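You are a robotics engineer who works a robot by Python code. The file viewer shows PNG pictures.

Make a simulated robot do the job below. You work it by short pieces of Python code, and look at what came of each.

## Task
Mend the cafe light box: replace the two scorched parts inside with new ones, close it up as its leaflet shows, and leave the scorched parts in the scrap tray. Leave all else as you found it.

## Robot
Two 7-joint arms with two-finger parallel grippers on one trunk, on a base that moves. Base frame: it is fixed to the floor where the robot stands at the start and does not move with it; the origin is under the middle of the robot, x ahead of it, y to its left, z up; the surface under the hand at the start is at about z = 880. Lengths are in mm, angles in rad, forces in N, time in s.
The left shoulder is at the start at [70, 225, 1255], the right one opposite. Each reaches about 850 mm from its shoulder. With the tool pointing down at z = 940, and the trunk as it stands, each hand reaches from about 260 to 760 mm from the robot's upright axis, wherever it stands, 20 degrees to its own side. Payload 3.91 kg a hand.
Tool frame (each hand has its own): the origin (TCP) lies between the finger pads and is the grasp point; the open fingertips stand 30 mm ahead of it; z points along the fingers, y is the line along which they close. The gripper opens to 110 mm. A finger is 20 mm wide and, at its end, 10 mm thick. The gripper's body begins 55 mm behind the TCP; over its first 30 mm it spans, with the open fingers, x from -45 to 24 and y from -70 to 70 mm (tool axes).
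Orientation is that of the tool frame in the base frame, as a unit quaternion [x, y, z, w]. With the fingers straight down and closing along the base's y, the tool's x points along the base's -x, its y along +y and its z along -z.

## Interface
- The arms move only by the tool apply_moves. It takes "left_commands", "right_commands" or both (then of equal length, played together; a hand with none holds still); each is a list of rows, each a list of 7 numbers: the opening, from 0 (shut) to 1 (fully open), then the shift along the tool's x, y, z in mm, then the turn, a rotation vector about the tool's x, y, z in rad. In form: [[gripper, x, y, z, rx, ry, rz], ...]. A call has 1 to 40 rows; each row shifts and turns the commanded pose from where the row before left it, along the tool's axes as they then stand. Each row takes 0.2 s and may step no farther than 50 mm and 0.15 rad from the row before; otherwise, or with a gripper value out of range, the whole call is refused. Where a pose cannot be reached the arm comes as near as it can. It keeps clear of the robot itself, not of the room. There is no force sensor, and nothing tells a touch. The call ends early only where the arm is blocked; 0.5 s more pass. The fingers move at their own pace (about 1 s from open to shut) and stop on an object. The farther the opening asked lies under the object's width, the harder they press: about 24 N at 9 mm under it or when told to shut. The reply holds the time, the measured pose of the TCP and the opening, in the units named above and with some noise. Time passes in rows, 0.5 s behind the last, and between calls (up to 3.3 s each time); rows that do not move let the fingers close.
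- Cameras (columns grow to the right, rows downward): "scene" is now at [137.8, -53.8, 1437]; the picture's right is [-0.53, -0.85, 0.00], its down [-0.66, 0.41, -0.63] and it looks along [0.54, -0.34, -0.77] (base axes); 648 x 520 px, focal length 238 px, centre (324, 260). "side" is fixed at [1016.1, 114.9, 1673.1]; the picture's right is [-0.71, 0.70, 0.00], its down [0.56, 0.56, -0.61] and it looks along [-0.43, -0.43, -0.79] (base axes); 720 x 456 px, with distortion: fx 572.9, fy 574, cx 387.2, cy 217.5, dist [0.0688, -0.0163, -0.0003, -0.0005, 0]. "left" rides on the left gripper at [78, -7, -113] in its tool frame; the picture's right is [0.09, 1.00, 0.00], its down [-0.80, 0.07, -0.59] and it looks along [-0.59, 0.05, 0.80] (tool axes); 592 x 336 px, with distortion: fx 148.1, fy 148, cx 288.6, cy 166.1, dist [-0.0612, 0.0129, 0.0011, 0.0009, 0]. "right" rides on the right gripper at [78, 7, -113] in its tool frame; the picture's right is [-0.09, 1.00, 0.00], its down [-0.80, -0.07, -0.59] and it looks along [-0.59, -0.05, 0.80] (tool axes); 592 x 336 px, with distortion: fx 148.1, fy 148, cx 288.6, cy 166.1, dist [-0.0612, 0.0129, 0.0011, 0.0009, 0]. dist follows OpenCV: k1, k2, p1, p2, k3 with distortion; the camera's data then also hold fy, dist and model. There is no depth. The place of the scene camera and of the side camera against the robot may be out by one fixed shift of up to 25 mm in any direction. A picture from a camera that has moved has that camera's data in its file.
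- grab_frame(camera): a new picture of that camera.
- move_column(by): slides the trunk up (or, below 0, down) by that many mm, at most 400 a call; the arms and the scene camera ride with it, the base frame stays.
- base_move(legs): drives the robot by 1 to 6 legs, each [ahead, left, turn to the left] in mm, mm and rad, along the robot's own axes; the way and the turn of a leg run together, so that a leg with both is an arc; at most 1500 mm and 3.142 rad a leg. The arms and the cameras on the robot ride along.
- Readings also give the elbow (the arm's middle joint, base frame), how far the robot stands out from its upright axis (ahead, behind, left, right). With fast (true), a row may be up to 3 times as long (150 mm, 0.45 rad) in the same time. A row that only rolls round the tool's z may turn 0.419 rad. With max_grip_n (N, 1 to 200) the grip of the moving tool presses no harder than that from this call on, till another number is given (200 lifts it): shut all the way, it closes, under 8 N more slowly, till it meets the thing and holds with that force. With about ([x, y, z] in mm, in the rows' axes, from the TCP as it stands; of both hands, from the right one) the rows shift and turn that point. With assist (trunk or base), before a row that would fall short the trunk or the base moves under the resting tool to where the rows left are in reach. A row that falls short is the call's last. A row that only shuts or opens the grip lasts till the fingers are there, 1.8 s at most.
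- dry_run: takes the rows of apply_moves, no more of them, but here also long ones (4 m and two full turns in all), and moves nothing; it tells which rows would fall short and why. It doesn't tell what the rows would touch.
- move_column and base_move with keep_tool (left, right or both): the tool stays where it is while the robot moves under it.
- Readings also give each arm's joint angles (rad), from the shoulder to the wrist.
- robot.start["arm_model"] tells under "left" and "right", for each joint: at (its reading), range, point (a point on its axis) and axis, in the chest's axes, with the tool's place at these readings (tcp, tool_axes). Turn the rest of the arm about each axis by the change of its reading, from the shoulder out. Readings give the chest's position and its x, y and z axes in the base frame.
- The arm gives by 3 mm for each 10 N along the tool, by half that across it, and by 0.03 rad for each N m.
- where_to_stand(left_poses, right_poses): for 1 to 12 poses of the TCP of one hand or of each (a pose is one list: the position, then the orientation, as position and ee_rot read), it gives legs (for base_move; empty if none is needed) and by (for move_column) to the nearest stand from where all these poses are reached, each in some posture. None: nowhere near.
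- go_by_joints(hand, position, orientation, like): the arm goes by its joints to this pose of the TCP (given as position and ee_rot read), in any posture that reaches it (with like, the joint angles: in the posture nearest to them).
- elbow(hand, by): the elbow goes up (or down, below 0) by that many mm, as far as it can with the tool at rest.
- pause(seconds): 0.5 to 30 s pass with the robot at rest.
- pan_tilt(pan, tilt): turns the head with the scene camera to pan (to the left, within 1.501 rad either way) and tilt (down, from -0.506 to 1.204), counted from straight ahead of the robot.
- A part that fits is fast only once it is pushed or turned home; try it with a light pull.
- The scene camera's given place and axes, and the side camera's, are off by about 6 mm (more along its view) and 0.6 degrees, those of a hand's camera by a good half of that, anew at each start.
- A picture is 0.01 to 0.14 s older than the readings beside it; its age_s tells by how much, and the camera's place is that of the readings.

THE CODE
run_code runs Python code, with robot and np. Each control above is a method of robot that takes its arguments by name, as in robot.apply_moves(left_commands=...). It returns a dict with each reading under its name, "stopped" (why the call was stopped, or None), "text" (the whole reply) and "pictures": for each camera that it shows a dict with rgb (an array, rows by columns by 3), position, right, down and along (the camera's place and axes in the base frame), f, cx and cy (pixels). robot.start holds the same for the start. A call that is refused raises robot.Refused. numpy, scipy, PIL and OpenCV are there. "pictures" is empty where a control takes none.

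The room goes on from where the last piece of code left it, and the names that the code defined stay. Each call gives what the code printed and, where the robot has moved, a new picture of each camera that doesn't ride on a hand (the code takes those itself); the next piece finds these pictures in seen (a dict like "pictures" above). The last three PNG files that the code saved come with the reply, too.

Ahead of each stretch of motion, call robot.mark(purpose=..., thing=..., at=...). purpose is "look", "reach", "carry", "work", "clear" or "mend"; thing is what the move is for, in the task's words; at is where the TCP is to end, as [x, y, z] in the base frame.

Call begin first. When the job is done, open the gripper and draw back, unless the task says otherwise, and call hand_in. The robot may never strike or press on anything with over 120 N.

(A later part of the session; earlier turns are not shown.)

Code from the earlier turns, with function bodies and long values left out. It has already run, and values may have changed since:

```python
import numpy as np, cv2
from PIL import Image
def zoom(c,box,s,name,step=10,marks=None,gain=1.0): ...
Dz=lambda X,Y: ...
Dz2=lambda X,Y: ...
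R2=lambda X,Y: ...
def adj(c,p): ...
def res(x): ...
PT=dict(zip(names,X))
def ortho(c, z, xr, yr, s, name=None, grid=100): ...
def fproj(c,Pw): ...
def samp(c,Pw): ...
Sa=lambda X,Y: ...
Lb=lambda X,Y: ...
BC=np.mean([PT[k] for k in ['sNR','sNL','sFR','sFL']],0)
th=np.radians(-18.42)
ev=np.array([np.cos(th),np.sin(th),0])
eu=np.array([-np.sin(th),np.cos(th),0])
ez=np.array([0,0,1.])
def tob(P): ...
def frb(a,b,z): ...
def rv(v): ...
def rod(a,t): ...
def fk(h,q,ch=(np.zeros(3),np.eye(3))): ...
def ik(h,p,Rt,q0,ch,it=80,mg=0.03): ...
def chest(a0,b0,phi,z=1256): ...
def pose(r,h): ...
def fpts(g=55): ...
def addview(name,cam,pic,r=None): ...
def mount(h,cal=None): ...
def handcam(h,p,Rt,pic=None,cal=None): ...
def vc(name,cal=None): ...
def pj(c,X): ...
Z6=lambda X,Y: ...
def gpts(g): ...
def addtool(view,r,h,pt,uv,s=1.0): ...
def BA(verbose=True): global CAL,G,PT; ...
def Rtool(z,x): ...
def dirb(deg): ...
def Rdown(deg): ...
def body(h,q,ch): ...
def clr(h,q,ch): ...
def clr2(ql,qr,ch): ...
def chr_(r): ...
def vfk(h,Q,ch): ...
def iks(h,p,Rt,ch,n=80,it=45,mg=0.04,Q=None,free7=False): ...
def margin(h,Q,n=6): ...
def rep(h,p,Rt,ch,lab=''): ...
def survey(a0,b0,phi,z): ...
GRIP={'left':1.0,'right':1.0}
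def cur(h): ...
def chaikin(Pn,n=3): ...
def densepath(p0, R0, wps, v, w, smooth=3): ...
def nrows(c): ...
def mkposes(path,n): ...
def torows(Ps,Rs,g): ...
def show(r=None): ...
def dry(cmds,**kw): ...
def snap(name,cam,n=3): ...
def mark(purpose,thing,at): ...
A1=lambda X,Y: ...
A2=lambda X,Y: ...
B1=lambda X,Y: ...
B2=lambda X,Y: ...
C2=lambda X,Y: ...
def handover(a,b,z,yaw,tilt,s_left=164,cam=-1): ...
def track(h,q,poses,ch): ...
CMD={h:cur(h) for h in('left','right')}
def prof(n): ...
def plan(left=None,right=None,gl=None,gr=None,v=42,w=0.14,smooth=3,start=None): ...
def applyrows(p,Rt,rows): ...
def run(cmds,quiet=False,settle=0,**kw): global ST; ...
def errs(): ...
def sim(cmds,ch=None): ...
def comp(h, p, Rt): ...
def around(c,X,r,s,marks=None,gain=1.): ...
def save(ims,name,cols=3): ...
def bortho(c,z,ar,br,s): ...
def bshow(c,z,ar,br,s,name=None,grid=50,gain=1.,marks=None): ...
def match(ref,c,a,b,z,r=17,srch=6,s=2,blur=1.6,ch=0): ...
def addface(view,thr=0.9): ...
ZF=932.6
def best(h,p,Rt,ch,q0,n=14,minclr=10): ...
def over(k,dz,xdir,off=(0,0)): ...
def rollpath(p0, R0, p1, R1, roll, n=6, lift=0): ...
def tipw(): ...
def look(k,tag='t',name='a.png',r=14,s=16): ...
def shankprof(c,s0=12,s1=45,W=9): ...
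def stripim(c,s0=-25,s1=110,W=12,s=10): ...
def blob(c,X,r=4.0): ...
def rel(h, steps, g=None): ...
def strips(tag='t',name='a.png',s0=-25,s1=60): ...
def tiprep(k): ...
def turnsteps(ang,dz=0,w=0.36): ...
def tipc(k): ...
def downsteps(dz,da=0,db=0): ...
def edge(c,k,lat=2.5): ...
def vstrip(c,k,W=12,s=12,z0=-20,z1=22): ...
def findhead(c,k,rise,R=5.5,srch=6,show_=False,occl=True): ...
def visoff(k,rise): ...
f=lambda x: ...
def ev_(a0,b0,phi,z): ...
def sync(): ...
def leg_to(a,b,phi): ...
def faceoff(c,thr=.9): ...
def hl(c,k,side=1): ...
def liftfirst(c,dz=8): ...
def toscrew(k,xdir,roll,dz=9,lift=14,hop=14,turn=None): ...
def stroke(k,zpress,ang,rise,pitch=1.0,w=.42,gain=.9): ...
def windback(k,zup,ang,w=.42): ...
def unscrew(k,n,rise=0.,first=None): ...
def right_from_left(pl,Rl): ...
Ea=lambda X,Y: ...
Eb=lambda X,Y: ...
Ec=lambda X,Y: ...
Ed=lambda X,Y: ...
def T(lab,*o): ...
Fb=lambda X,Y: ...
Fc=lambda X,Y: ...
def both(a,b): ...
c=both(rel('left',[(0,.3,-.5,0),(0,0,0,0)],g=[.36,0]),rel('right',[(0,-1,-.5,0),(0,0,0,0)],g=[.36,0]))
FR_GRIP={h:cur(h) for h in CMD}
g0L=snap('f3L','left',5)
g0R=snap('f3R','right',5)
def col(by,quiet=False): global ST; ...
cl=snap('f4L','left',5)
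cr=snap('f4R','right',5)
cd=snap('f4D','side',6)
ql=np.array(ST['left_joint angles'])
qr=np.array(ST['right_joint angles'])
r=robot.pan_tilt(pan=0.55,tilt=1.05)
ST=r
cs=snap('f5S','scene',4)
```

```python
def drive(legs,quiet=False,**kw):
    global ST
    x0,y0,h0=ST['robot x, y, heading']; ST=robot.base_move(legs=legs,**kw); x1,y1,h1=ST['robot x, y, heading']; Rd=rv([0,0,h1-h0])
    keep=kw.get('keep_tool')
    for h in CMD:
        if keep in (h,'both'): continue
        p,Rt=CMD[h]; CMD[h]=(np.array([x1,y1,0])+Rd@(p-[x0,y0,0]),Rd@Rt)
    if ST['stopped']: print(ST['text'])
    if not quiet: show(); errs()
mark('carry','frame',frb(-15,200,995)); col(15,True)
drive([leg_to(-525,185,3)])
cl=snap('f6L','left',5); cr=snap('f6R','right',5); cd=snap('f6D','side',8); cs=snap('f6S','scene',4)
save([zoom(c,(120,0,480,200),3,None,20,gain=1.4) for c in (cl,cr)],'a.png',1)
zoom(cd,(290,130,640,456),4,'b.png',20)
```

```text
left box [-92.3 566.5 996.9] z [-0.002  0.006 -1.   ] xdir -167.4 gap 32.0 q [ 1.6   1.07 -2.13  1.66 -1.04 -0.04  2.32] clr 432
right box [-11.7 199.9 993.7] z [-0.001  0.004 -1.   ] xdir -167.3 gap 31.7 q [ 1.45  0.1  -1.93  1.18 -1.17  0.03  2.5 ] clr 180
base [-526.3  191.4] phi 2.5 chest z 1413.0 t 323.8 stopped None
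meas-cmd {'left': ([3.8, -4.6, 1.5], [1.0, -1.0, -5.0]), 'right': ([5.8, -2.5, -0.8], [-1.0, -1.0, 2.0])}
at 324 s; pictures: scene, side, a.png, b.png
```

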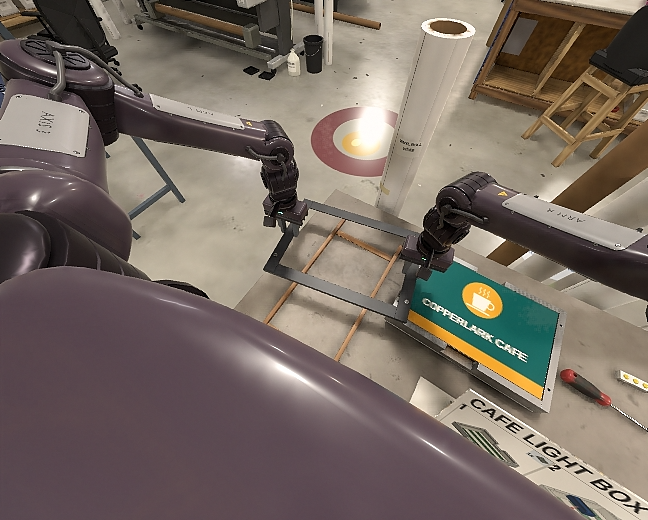

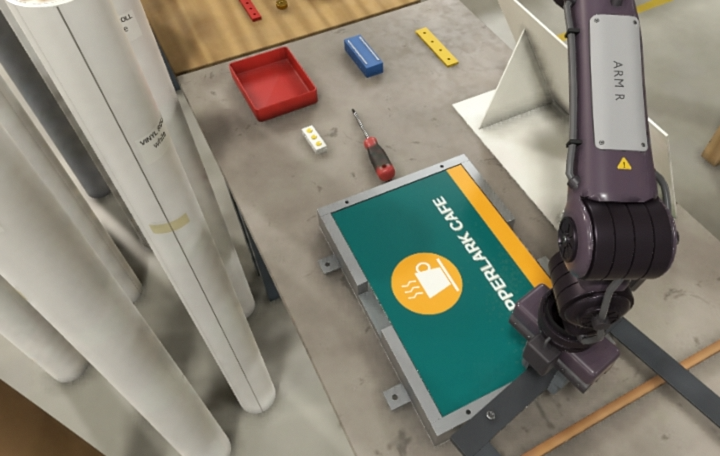

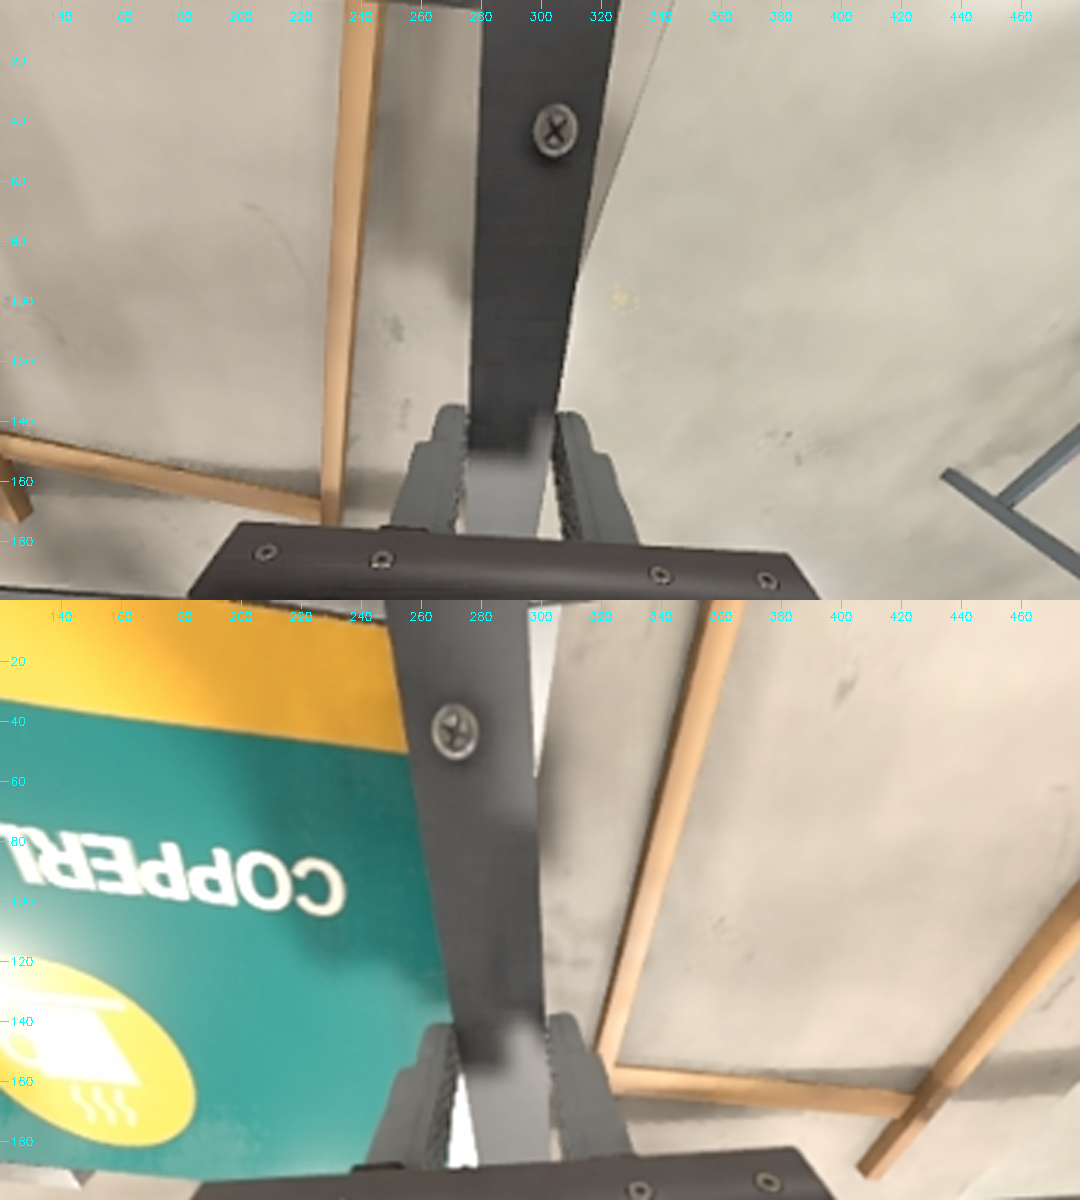

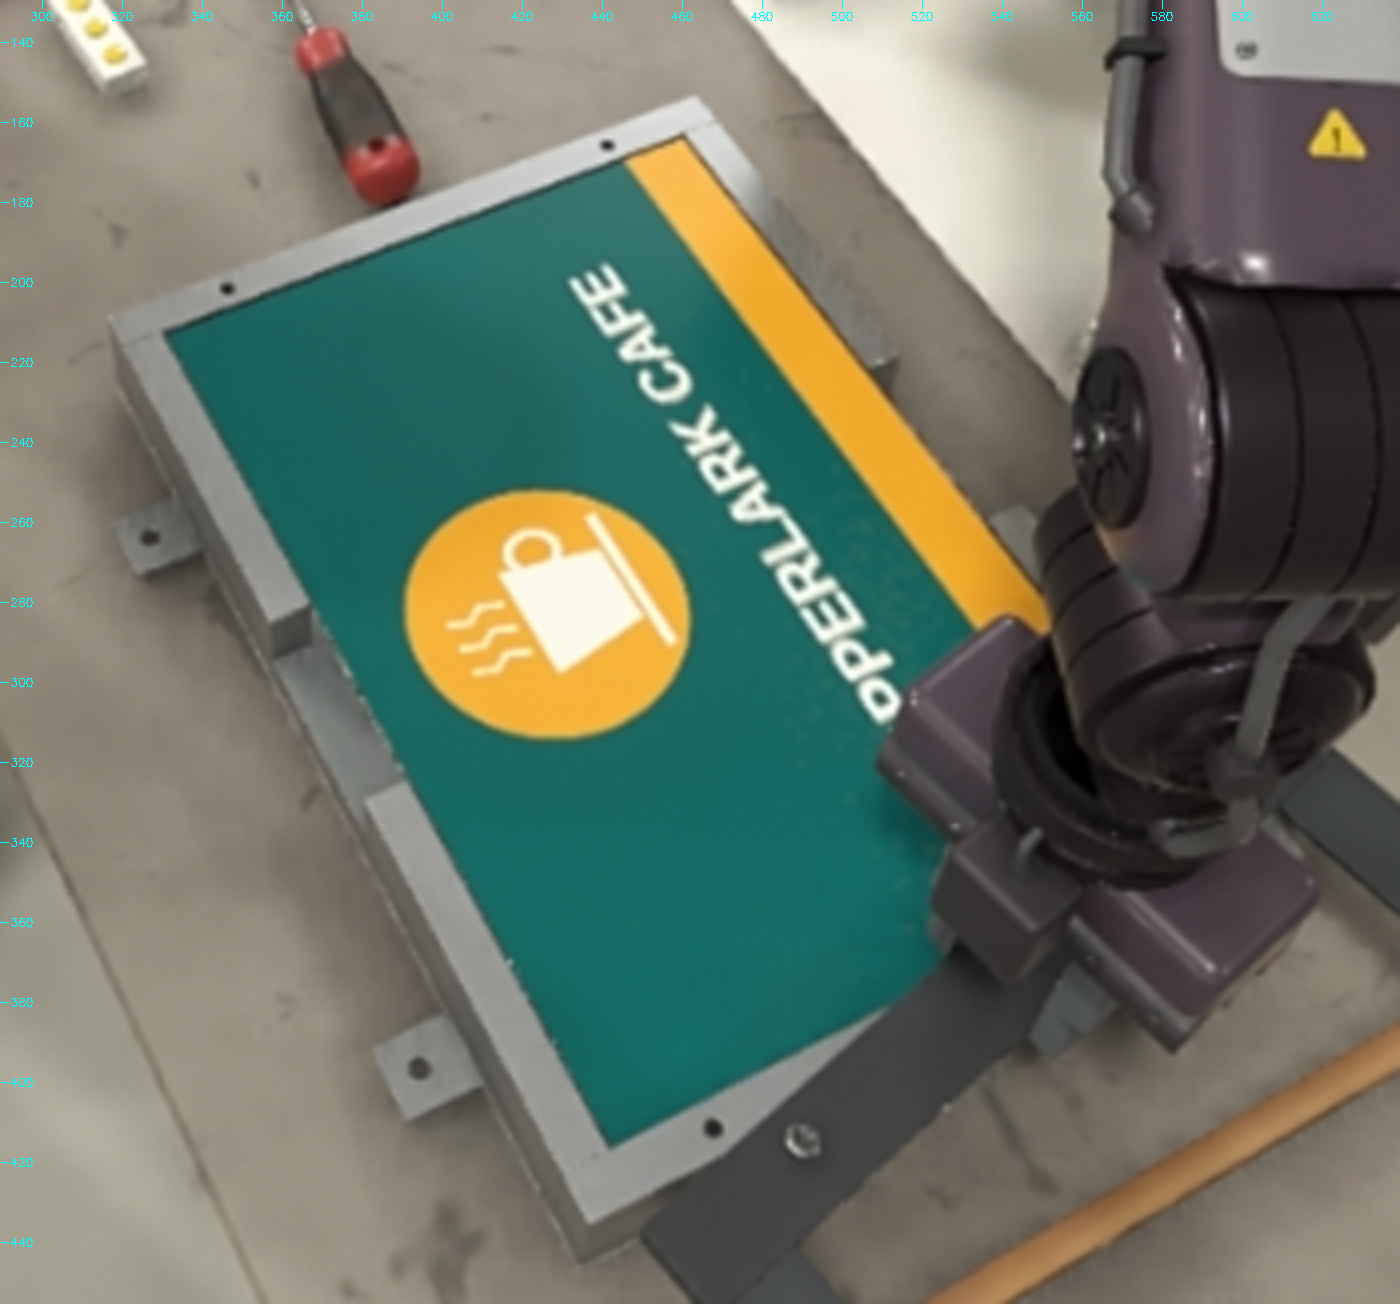

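```python
def prof_b(c,z,a0,a1,b0,b1,s=5):
    im=bortho(c,z,(a0,a1),(b0,b1),s).astype(float).mean(0); return np.arange(b1,b0,-1/s),im
ims=[]
for n in ('f3L','f6R','f6L','n3L'):
    ims.append(np.hstack([bshow(vc(n),894,(-60,-20),(235,290),10,None,10),bshow(vc(n),894,(-60,-20),(455,510),10,None,10)])[:250])
Image.fromarray(np.vstack(ims)).save('a.png')
save([bshow(vc(n),894,(20,140),(230,510),3,None,20) for n in ('f6R','f6L','f1L','f6S')],'b.png',2)
print(faceoff(vc('f6R')).round(1))
```

```text
[[-45.  118.    0.9   1.3]
 [-45.   80.    1.    1.4]
 [-45.   40.    1.2   1.5]
 [-45.    0.    1.5   1.4]
 [-45.  -40.    1.7   1.5]
 [ 10.   30.   -0.4   1.4]]
at 324 s; pictures: a.png, b.png
```

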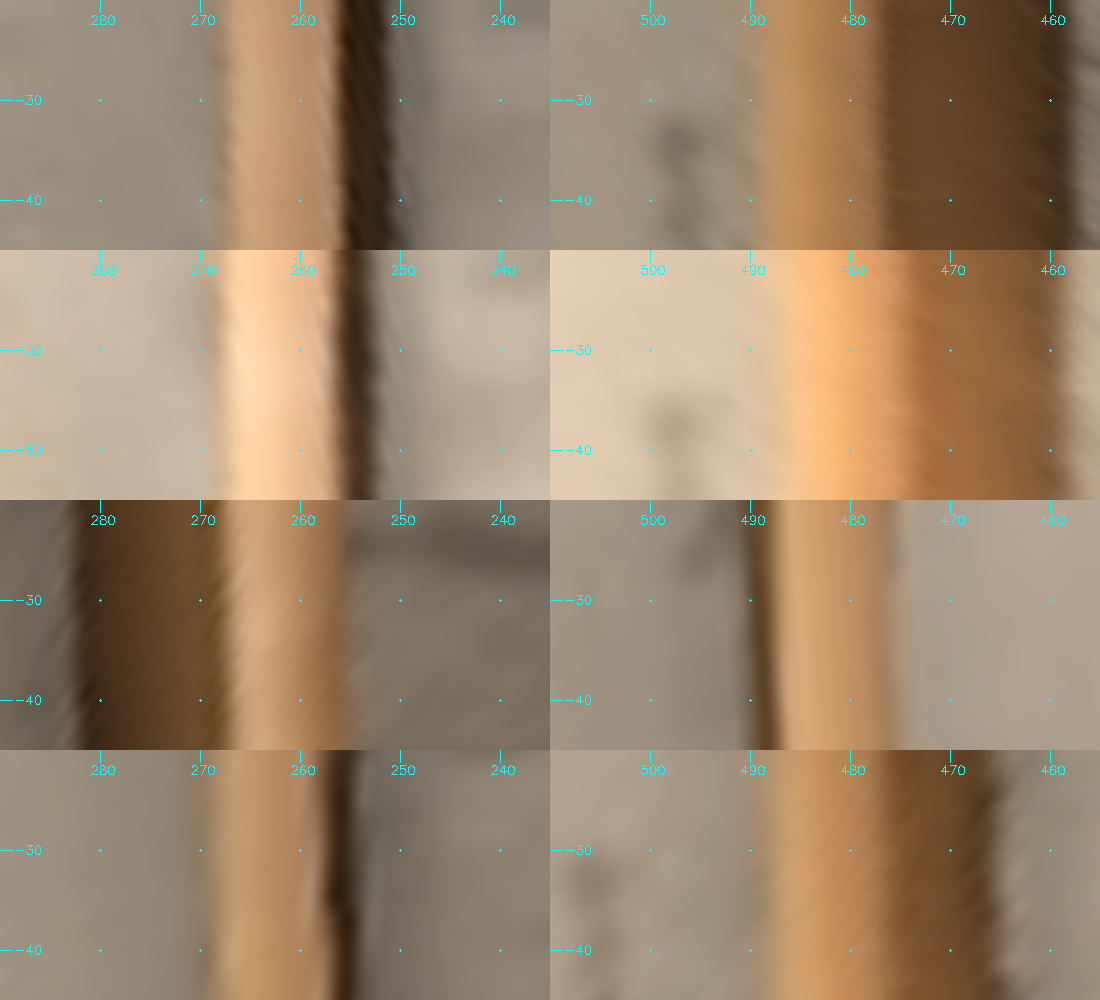

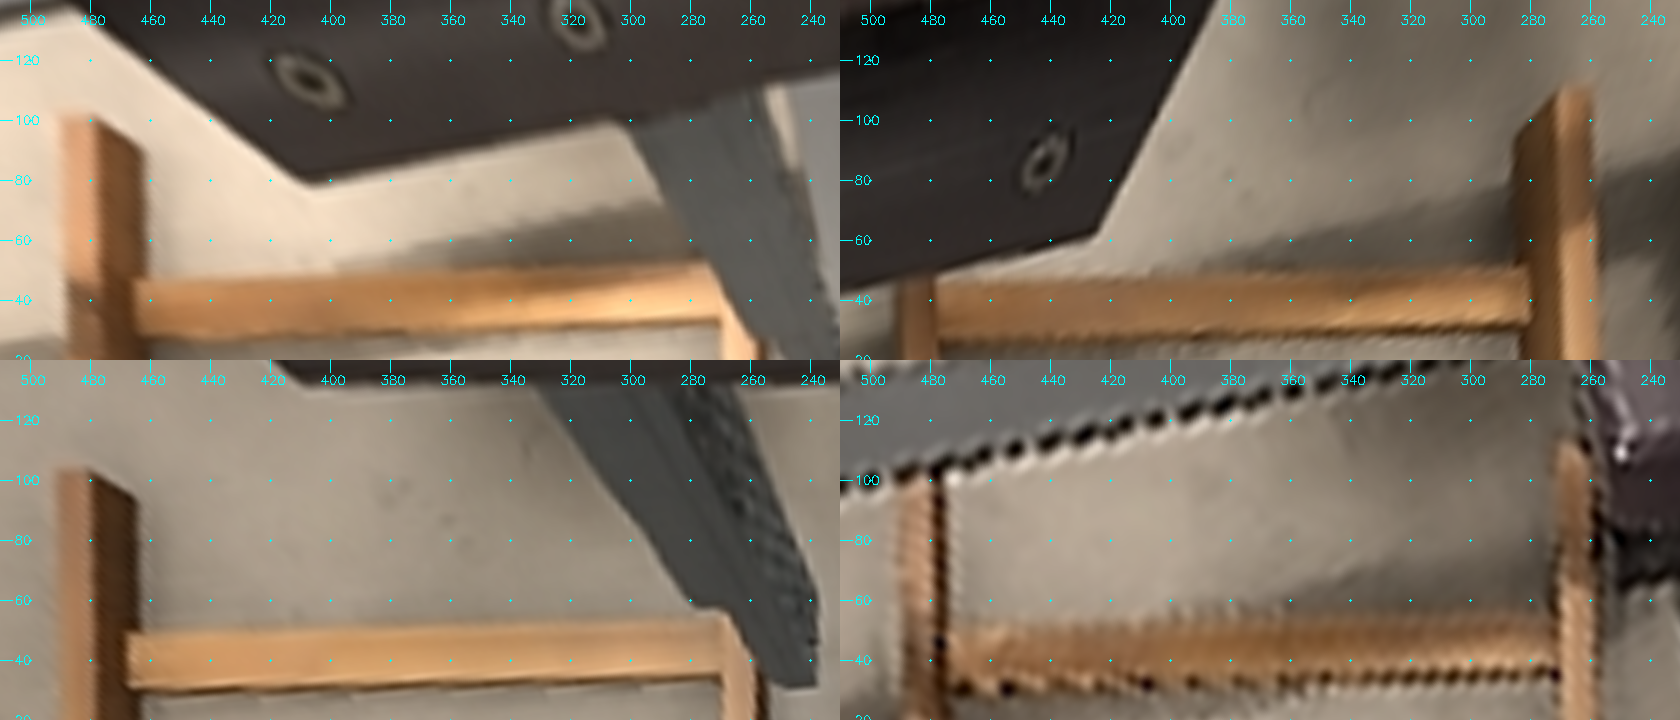

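```python
def objpose():
    pl,pr=cur('left')[0],cur('right')[0]; d=pl-pr; return (pl+pr)/2,np.degrees(np.arctan2(-d@ev,d@eu))
def rigid(wps,c0,v=22,w=0.06,smooth=3,n=None):
    # wps: list of (centre, yaw change in deg); both hands follow as one body
    path=densepath(c0,np.eye(3),[(p,rv([0,0,np.radians(y)])) for p,y in wps],v,w,smooth); n=n or nrows(path[2][-1]); Ps,Rs=mkposes(path,n); out={}
    for h in CMD:
        p,Rt=CMD[h]; out[h+'_commands']=torows([Ps[i]+Rs[i]@(p-c0) for i in range(n+1)],[Rs[i]@Rt for i in range(n+1)],GRIP[h])
    return out
c0,y0=objpose(); print(tob(c0),y0)
gyaw=np.degrees(np.arctan2(-(FR_GRIP['left'][0]-FR_GRIP['right'][0])@ev,(FR_GRIP['left'][0]-FR_GRIP['right'][0])@eu)); print(gyaw)
dy=1.5+gyaw-y0
c=rigid([(frb(-27,430,c0[2]),dy*.9),(frb(-24,435,965),dy),(frb(-24,435,932),dy)],c0,v=20,w=0.05); sim(c)
if dry(c):
    mark('carry','frame',frb(-20,248,924)); run(c,settle=1); print(tob(objpose()[0]),objpose()[1])
    cl=snap('f7L','left',5); cr=snap('f7R','right',5); cs=snap('f7S','scene',4)
    save([zoom(c,(120,0,480,200),3,None,20,gain=1.4) for c in (cl,cr)],'a.png',1)
```

```text
[-52.004 383.207 995.3  ] 12.393412767263827
-0.4596177855202318
sim clearance {'left': 432, 'right': 139, 'both': 221, 'err': 0} [ 1.43  0.82 -2.19  1.12 -0.88  0.2   1.95] [ 1.29 -0.12 -1.97  0.86 -1.11  0.01  2.63]
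10 rows: every row is in reach
left box [-25.1 627.5 931.8] z [ 0.002  0.002 -1.   ] xdir -178.7 gap 32.0 q [ 1.44  0.83 -2.18  1.13 -0.87  0.19  1.95] clr 434
right box [-20.2 252.2 931.1] z [-0.     0.002 -1.   ] xdir -178.8 gap 31.7 q [ 1.28 -0.11 -1.94  0.85 -1.12 -0.01  2.61] clr 139
base [-526.4  191.6] phi 2.5 chest z 1413.4 t 326.2 stopped None
meas-cmd {'left': ([5.1, -0.3, -0.3], [-3.0, -3.0, -4.0]), 'right': ([5.6, 1.1, -0.1], [-4.0, -0.0, -0.0])}
[-22.644 439.836 931.45 ] 0.7573148307661332
at 326 s; pictures: scene, side, a.png
```

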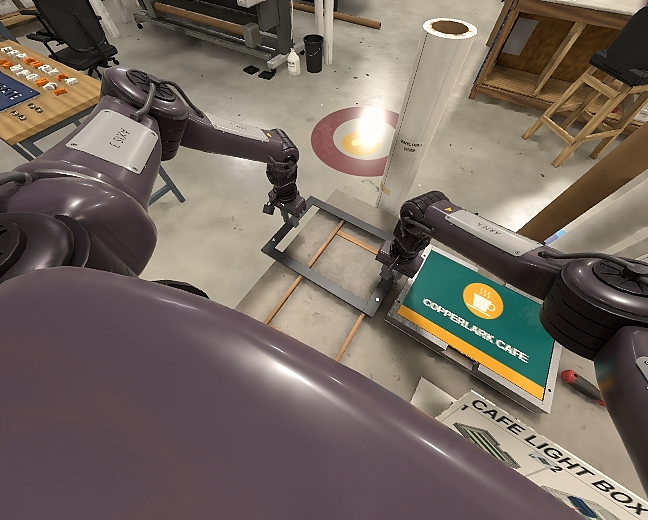

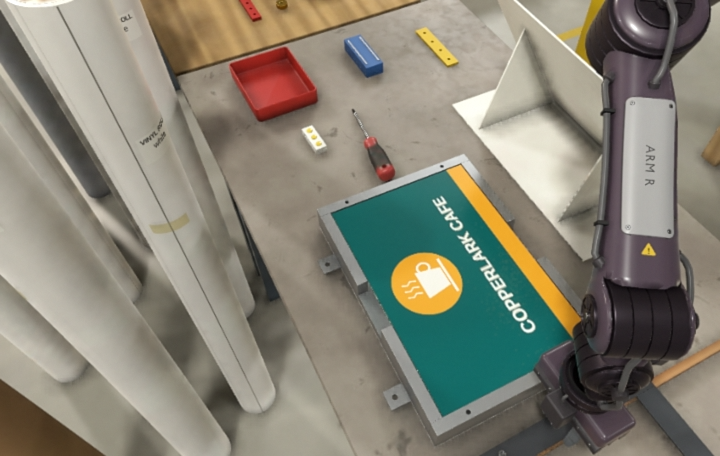

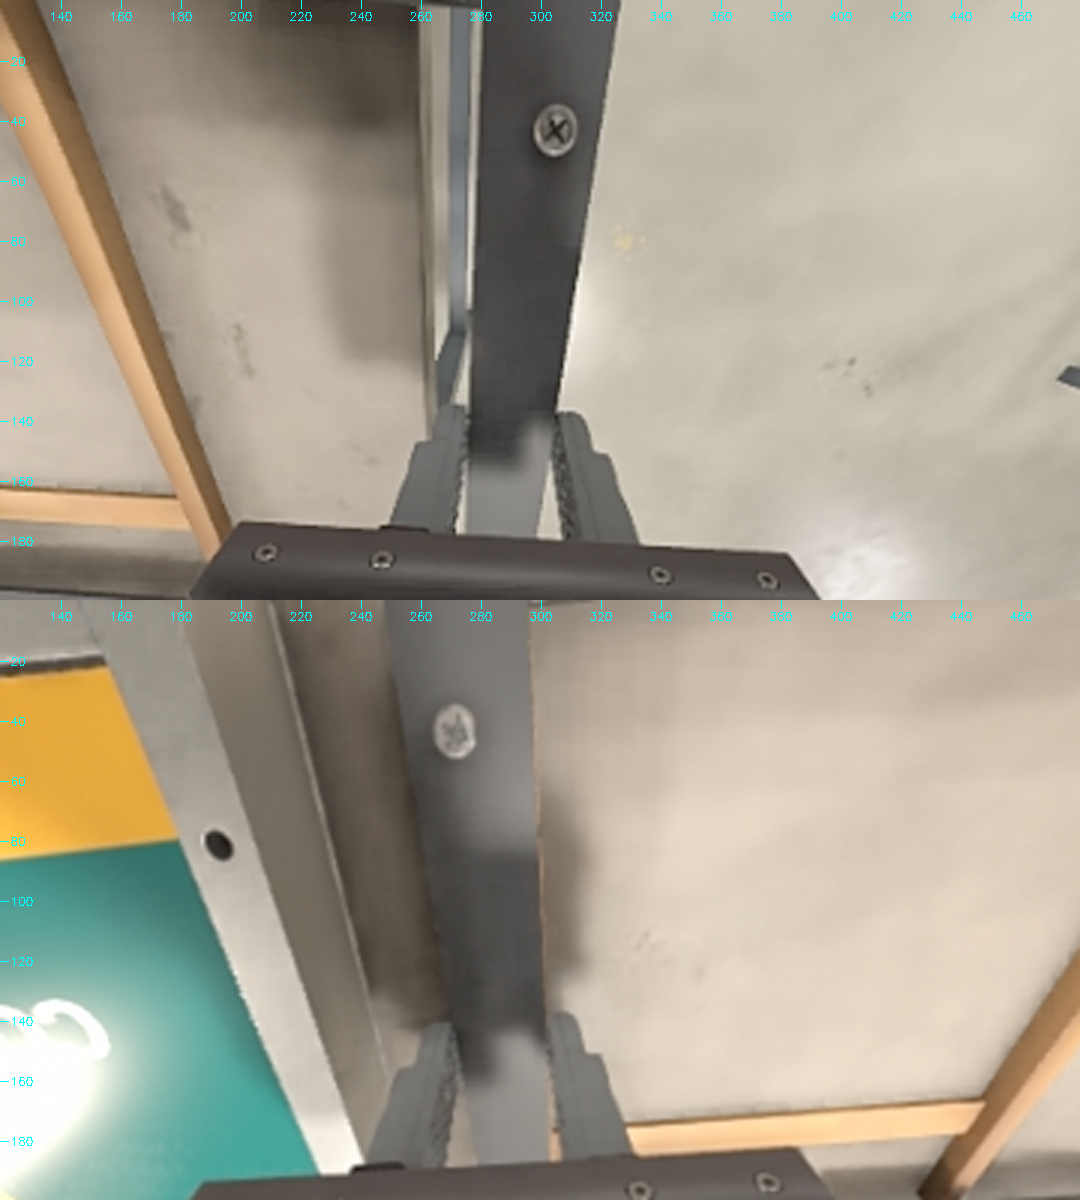

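```python
c0,_=objpose(); c=rigid([(c0+frb(-2,-5,-2)-BC,0),(c0+frb(-2,-5,-8)-BC,0)],c0,v=3.5,smooth=1)
run(c,settle=1); FR_REST={h:cur(h) for h in CMD}; FR_BASE=ST['robot x, y, heading']
cl=snap('f8L','left',5); cr=snap('f8R','right',5)
mark('clear','frame',cur('right')[0]+ez*70)
run({'left_commands':[[.42,0,0,0,0,0,0]],'right_commands':[[.42,0,0,0,0,0,0]]})
cl2=snap('f9L','left',5); cr2=snap('f9R','right',5)
save([zoom(c,(170,0,410,190),3,None,20,gain=1.4) for c in (cl,cr,cl2,cr2)],'a.png',2)
bshow(vc('f6D'),ZF,(-170,170),(-230,230),3,'b.png',20)
cs=snap('f9S','scene',6); zoom(cs,(380,240,580,420),7,'c.png',20,gain=1.2)
```

```text
left box [-26.6 622.2 927.4] z [ 0.004  0.011 -1.   ] xdir -178.7 gap 32.0 q [ 1.42  0.82 -2.18  1.13 -0.87  0.18  1.96] clr 434
right box [-21.7 246.2 926.7] z [-0.002  0.002 -1.   ] xdir -178.8 gap 31.7 q [ 1.27 -0.1  -1.94  0.86 -1.12 -0.01  2.61] clr 136
base [-526.4  191.7] phi 2.5 chest z 1413.3 t 327.6 stopped None
meas-cmd {'left': ([5.6, -0.7, 3.3], [6.0, -6.0, -4.0]), 'right': ([6.1, 0.2, 3.5], [-4.0, 2.0, -0.0])}
left box [-28.6 621.2 925. ] z [ 0.    -0.002 -1.   ] xdir -178.8 gap 46.1 q [ 1.41  0.82 -2.17  1.12 -0.86  0.19  1.96] clr 434
right box [-21.6 246.2 922.8] z [ 0.003  0.007 -1.   ] xdir -178.8 gap 45.9 q [ 1.26 -0.1  -1.95  0.87 -1.1  -0.02  2.61] clr 134
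base [-526.4  191.6] phi 2.5 chest z 1413.4 t 329.3 stopped None
meas-cmd {'left': ([3.6, -1.7, 0.9], [-7.0, -2.0, -6.0]), 'right': ([6.2, 0.2, -0.4], [1.0, -4.0, -0.0])}
at 329 s; pictures: scene, side, a.png, b.png, c.png
```

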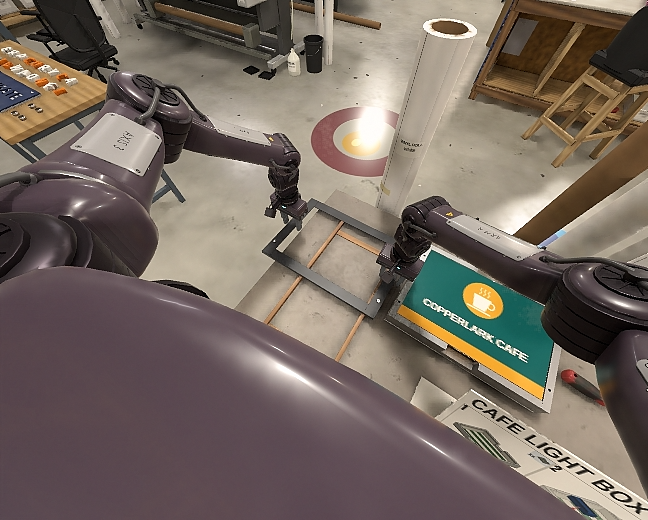

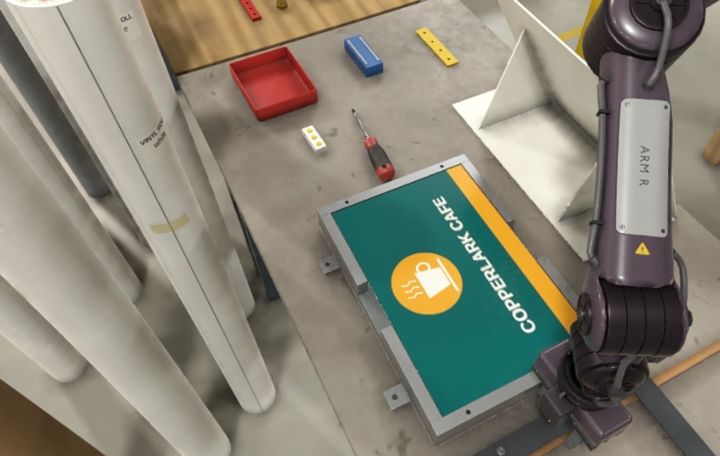

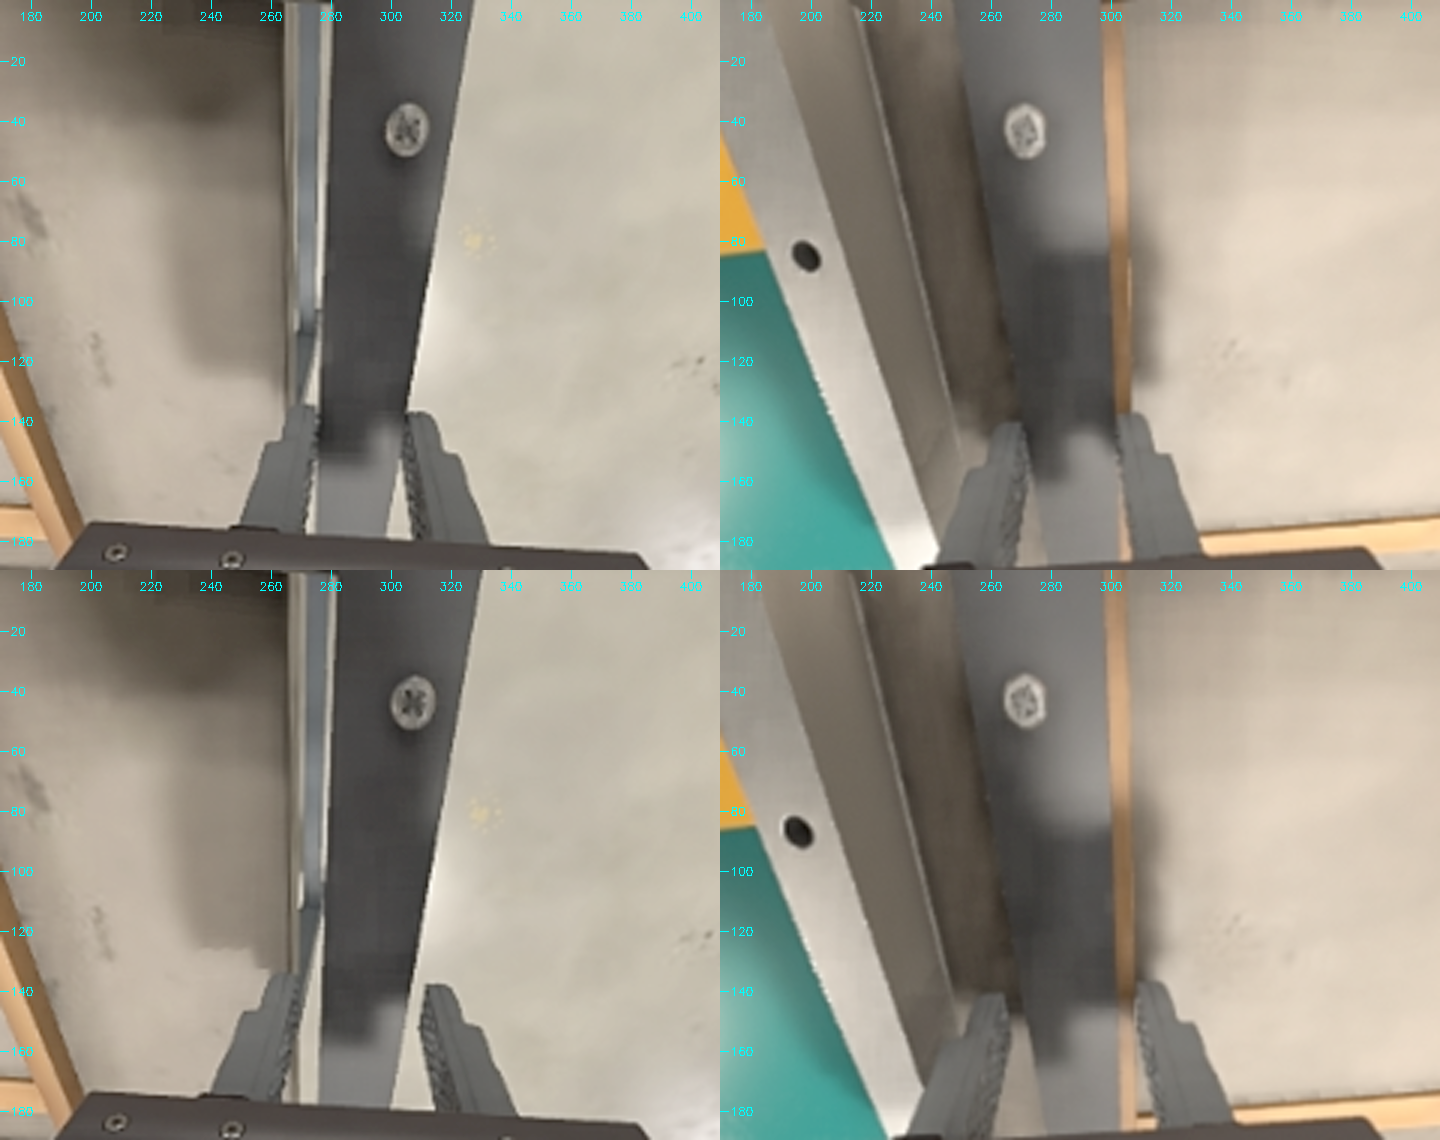

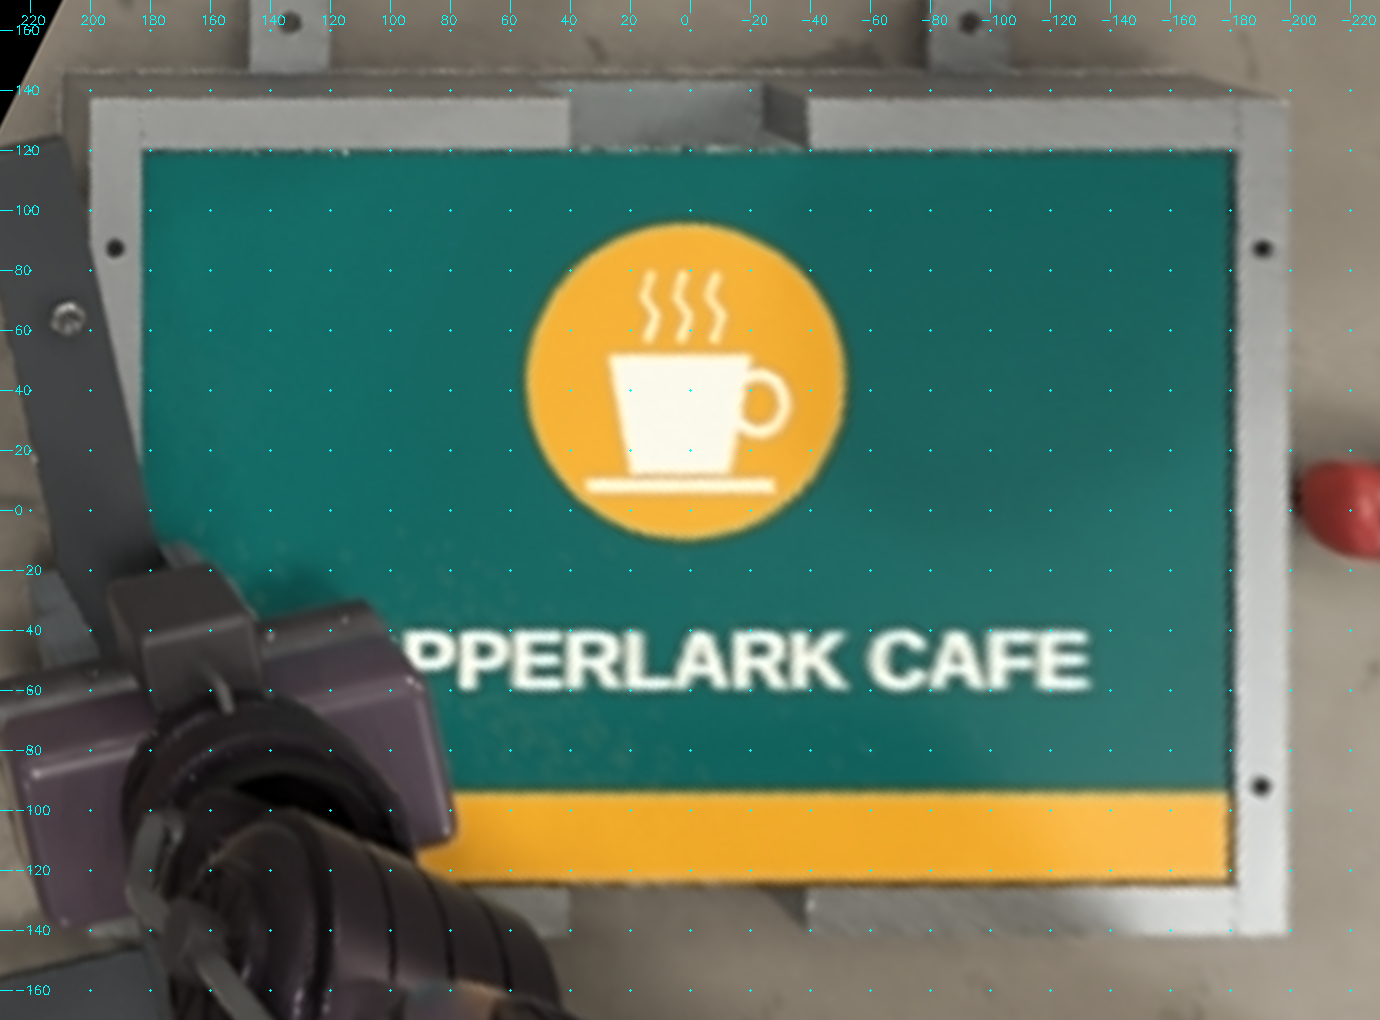

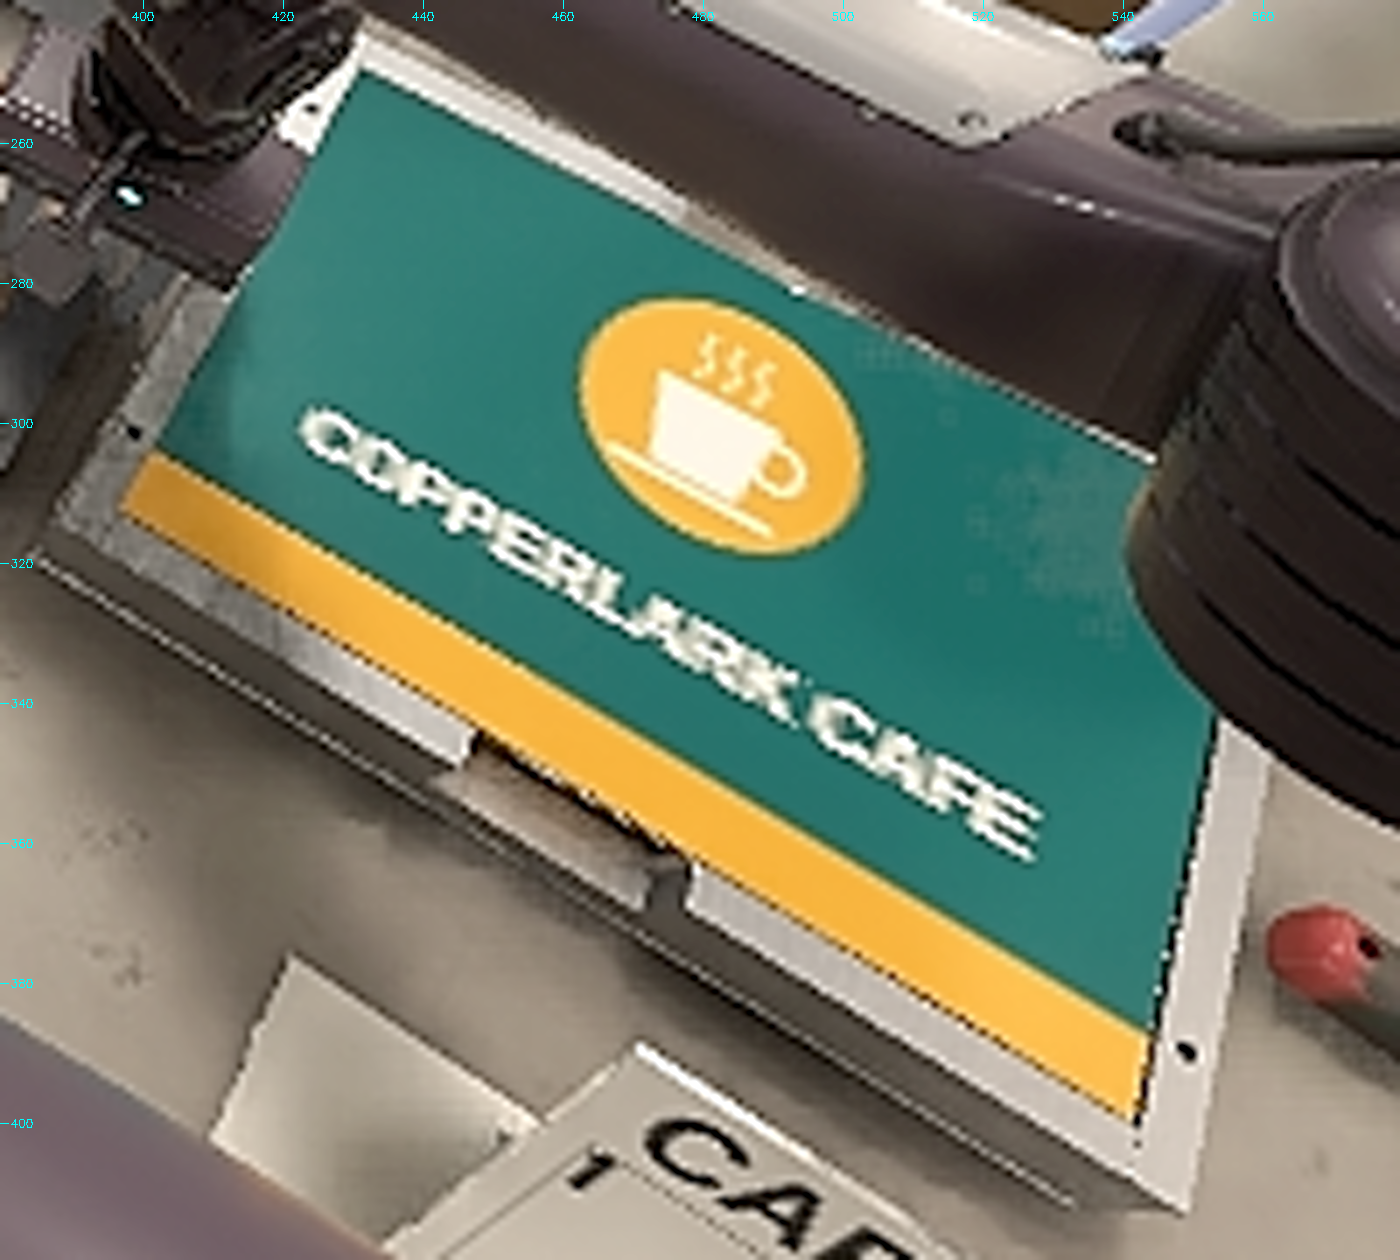

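```python
TILT=np.radians(6); AF,AN=120.0,-123.0; BM=1.5   # far and near edge of the sheets
def notch(h,gap,z,tilt=None):
    t=TILT if tilt is None else tilt; s=1 if h=='left' else -1; inn=-s*ev
    Rt=Rtool(-ez*np.cos(t)+inn*np.sin(t),inn)
    cpt=frb((AF if s>0 else AN)+s*gap,BM,z)          # contact point on the finger's side, 7 mm above its tip
    return cpt-Rt@np.array([10,0,23.]),Rt
for cz in (1340,1413):
 for phi in (-8,-14,-20):
  for a0,b0 in ((-510,-90),(-510,-50),(-510,-10),(-530,-10)):
    ch=chest(a0,b0,np.radians(phi),cz); o=[]
    for h,q0 in (('left',np.array([1.5,.5,-2.1,1,-1,.3,2.2])),('right',np.array([1.6,-.1,-2.1,1.5,-1,.1,-.3]))):
        m,q=best(h,*notch(h,0,926.6),ch,q0,n=24); o.append((float(round(m,2)),None if q is None else (round(clr(h,q,ch)),q.round(1).tolist())))
    print(cz,phi,a0,b0,o)
```

```text
1340 -8 -510 -90 [(0.26, (118, [1.5, 0.0, -2.3, 0.5, -1.2, 0.6, 2.3])), (0.14, (54, [1.5, -0.3, -1.9, 1.4, -1.2, -0.1, -0.0]))]
1340 -8 -510 -50 [(0.1, (111, [1.4, -0.1, -2.5, 0.3, -1.1, 0.8, 2.4])), (0.27, (54, [1.5, -0.1, -2.0, 1.6, -1.2, -0.1, -0.0]))]
1340 -8 -510 -10 [(-1.0, None), (0.36, (54, [1.6, -0.0, -2.0, 1.7, -1.1, -0.1, 0.0]))]
1340 -8 -530 -10 [(-1.0, None), (0.36, (54, [1.6, -0.0, -2.0, 1.6, -1.1, -0.1, -0.1]))]
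1340 -14 -510 -90 [(0.29, (134, [1.5, 0.3, -2.2, 0.8, -1.2, 0.5, 2.4])), (0.04, (54, [1.4, -0.4, -1.9, 1.3, -1.3, -0.2, -0.1]))]
1340 -14 -510 -50 [(0.28, (141, [1.5, 0.2, -2.2, 0.7, -1.2, 0.5, 2.4])), (0.15, (54, [1.5, -0.3, -2.0, 1.5, -1.2, -0.1, -0.1]))]
1340 -14 -510 -10 [(0.27, (140, [1.5, 0.0, -2.2, 0.5, -1.2, 0.6, 2.4])), (0.27, (54, [1.5, -0.1, -2.0, 1.6, -1.2, -0.1, -0.1]))]
1340 -14 -530 -10 [(-1.0, None), (0.27, (54, [1.5, -0.1, -2.0, 1.5, -1.2, -0.1, -0.2]))]
1340 -20 -510 -90 [(0.31, (139, [1.6, 0.5, -2.1, 1.0, -1.2, 0.4, 2.4])), (-1.0, None)]
1340 -20 -510 -50 [(0.3, (147, [1.6, 0.4, -2.1, 0.9, -1.2, 0.4, 2.5])), (0.04, (54, [1.5, -0.4, -1.9, 1.4, -1.2, -0.1, -0.2]))]
1340 -20 -510 -10 [(0.31, (161, [1.6, 0.3, -2.3, 0.9, -1.1, 0.5, 2.6])), (0.16, (54, [1.5, -0.2, -2.0, 1.5, -1.2, -0.1, -0.2]))]
1340 -20 -530 -10 [(0.27, (142, [1.5, 0.2, -2.2, 0.6, -1.2, 0.6, 2.4])), (0.14, (54, [1.5, -0.3, -2.0, 1.4, -1.2, -0.1, -0.2]))]
1413 -8 -510 -90 [(-1.0, None), (0.09, (54, [1.3, -0.3, -2.1, 1.3, -1.1, -0.2, -0.1]))]
1413 -8 -510 -50 [(-1.0, None), (0.22, (54, [1.4, -0.2, -2.1, 1.4, -1.1, -0.2, -0.1]))]
1413 -8 -510 -10 [(-1.0, None), (0.35, (54, [1.4, -0.1, -2.1, 1.5, -1.0, -0.2, -0.1]))]
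1413 -8 -530 -10 [(-1.0, None), (0.34, (54, [1.4, -0.1, -2.1, 1.4, -1.0, -0.2, -0.2]))]
1413 -14 -510 -90 [(0.36, (165, [1.3, 0.2, -2.2, 0.5, -1.1, 0.5, 2.3])), (0.04, (54, [1.2, -0.4, -1.9, 1.1, -1.2, -0.3, -0.3]))]
1413 -14 -510 -50 [(0.2, (155, [1.3, 0.0, -2.4, 0.3, -1.1, 0.7, 2.4])), (0.1, (54, [1.4, -0.3, -2.1, 1.3, -1.1, -0.2, -0.2]))]
1413 -14 -510 -10 [(-1.0, None), (0.23, (54, [1.4, -0.2, -2.1, 1.4, -1.0, -0.2, -0.2]))]
1413 -14 -530 -10 [(-1.0, None), (0.21, (54, [1.4, -0.2, -2.1, 1.3, -1.0, -0.2, -0.3]))]
1413 -20 -510 -90 [(0.41, (187, [1.4, 0.4, -2.1, 0.8, -1.1, 0.4, 2.4])), (0.04, (-31, [0.5, -0.4, -1.0, 1.0, -1.1, -1.4, -1.3]))]
1413 -20 -510 -50 [(0.4, (189, [1.4, 0.3, -2.2, 0.7, -1.1, 0.4, 2.4])), (0.04, (54, [1.2, -0.4, -2.0, 1.2, -1.2, -0.3, -0.4]))]
1413 -20 -510 -10 [(0.38, (185, [1.3, 0.2, -2.2, 0.5, -1.1, 0.5, 2.4])), (0.11, (54, [1.4, -0.3, -2.1, 1.3, -1.0, -0.2, -0.3]))]
1413 -20 -530 -10 [(0.08, (153, [1.3, 0.0, -2.5, 0.3, -1.0, 0.8, 2.5])), (0.09, (54, [1.4, -0.3, -2.1, 1.2, -1.0, -0.1, -0.3]))]
at 329 s; pictures: none, as the robot has not moved
```

```python
sync()
STAND_S=(-510,-30,-14)
def tohere(p,Rt,stand):
    # pose that the hand must have now so that it is at (p,Rt) once the base is at 'stand'
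    x,y,hd=ST['robot x, y, heading']; T_=frb(stand[0],stand[1],0); Rd=rv([0,0,hd-(th+np.radians(stand[2]))])
    return np.array([x,y,0])+Rd@(p-T_),Rd@Rt
tl=tohere(*notch('left',10,926.6+100),STAND_S); tr=tohere(*notch('right',10,926.6+100),STAND_S)
pl,Rl=CMD['left']; pr,Rr=CMD['right']
wl=[(pl+ez*60,Rl),(pl*.5+tl[0]*.5+ez*60,Rl),tl]
wr=[(pr+ez*60,Rr)]+rollpath(pr+ez*100,Rr,*tr,-3.3,n=4)
c=plan(left=wl,right=wr,gl=0.44,gr=0.44,w=0.14); sim(c); print(tob(tl[0]),tob(tr[0]))
# keep the first rise free of any turn
up_=both(rel('left',[(0,0,6,0),(0,0,16,0)]),rel('right',[(0,0,6,0),(0,0,16,0)])); s0={h:applyrows(*CMD[h],up_[h+'_commands'])[-1] for h in CMD}
c=plan(left=wl,right=wr,gl=0.44,gr=0.44,w=0.25,v=30,start=s0); c={k:up_[k]+c[k] for k in c}; sim(c)
if dry(c,fast=True):
    mark('reach','face and diffuser',tr[0]); run(c,fast=True)
    cs=snap('g0S','scene',4); cl=snap('g0L','left',4); cr=snap('g0R','right',4)
    drive([leg_to(*STAND_S)])
    cl=snap('g1L','left',5); cr=snap('g1R','right',5); cd=snap('g1D','side',6)
    save([zoom(c,(40,0,540,200),2.8,None,20,gain=1.2) for c in (cl,cr)],'a.png',1)
    print(faceoff(cl).round(1),faceoff(cr).round(1))
```

```text
sim clearance {'left': 397, 'right': 138, 'both': 40, 'err': 0} [ 1.51  0.09 -2.13  0.51 -1.31  0.53  2.29] [ 1.94 -0.35 -2.21  1.69 -0.79  0.16  0.21]
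[  90.206  406.994 1048.429] [-185.657  325.322 1048.429]
sim clearance {'left': 397, 'right': 136, 'both': 39, 'err': 0} [ 1.51  0.09 -2.13  0.5  -1.31  0.53  2.28] [ 1.94 -0.35 -2.21  1.69 -0.79  0.16  0.21]
20 rows: every row is in reach
left box [  90.7  406.7 1046.5] z [-0.098 -0.027 -0.995] xdir -163.5 gap 48.5 q [ 1.54  0.15 -2.12  0.61 -1.28  0.49  2.34] clr 407
right box [-188.   326.3 1049. ] z [ 0.096  0.028 -0.995] xdir 16.2 gap 48.5 q [ 1.78 -0.27 -2.07  1.66 -1.01  0.06  0.11] clr 207
base [-526.4  191.6] phi 2.5 chest z 1412.1 t 334.5 stopped None
meas-cmd {'left': ([0.5, -0.3, -1.9], [3.0, -2.0, -0.0]), 'right': ([-2.3, 1.0, 0.6], [-1.0, 4.0, -4.0])}
left box [ 143.4   -1.9 1046. ] z [-0.102  0.004 -0.995] xdir 179.8 gap 48.5 q [ 1.54  0.15 -2.12  0.61 -1.28  0.49  2.33] clr 214
right box [-147.4   -2.7 1050.2] z [ 0.102 -0.002 -0.995] xdir -0.3 gap 48.5 q [ 1.79 -0.27 -2.07  1.66 -1.01  0.05  0.11] clr 53
base [-509.8  -31.6] phi -13.8 chest z 1412.2 t 336.9 stopped None
meas-cmd {'left': ([0.9, -3.6, -2.4], [4.0, -3.0, -7.0]), 'right': ([-2.2, -3.7, 1.8], [-2.0, 3.0, -7.0])}
[[ 10.   30.    2.8   2.7]
 [ 10.  -25.    2.5   2.5]] [[ -45.   118.    -0.6    1.2]
 [ -45.     0.    -0.4    0.6]
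 [ -45.   -40.    -0.4    0.8]
 [ -45.   -80.    -0.3    0.5]
 [ -45.  -118.    -0.2    0.2]]
at 337 s; pictures: scene, side, a.png
```

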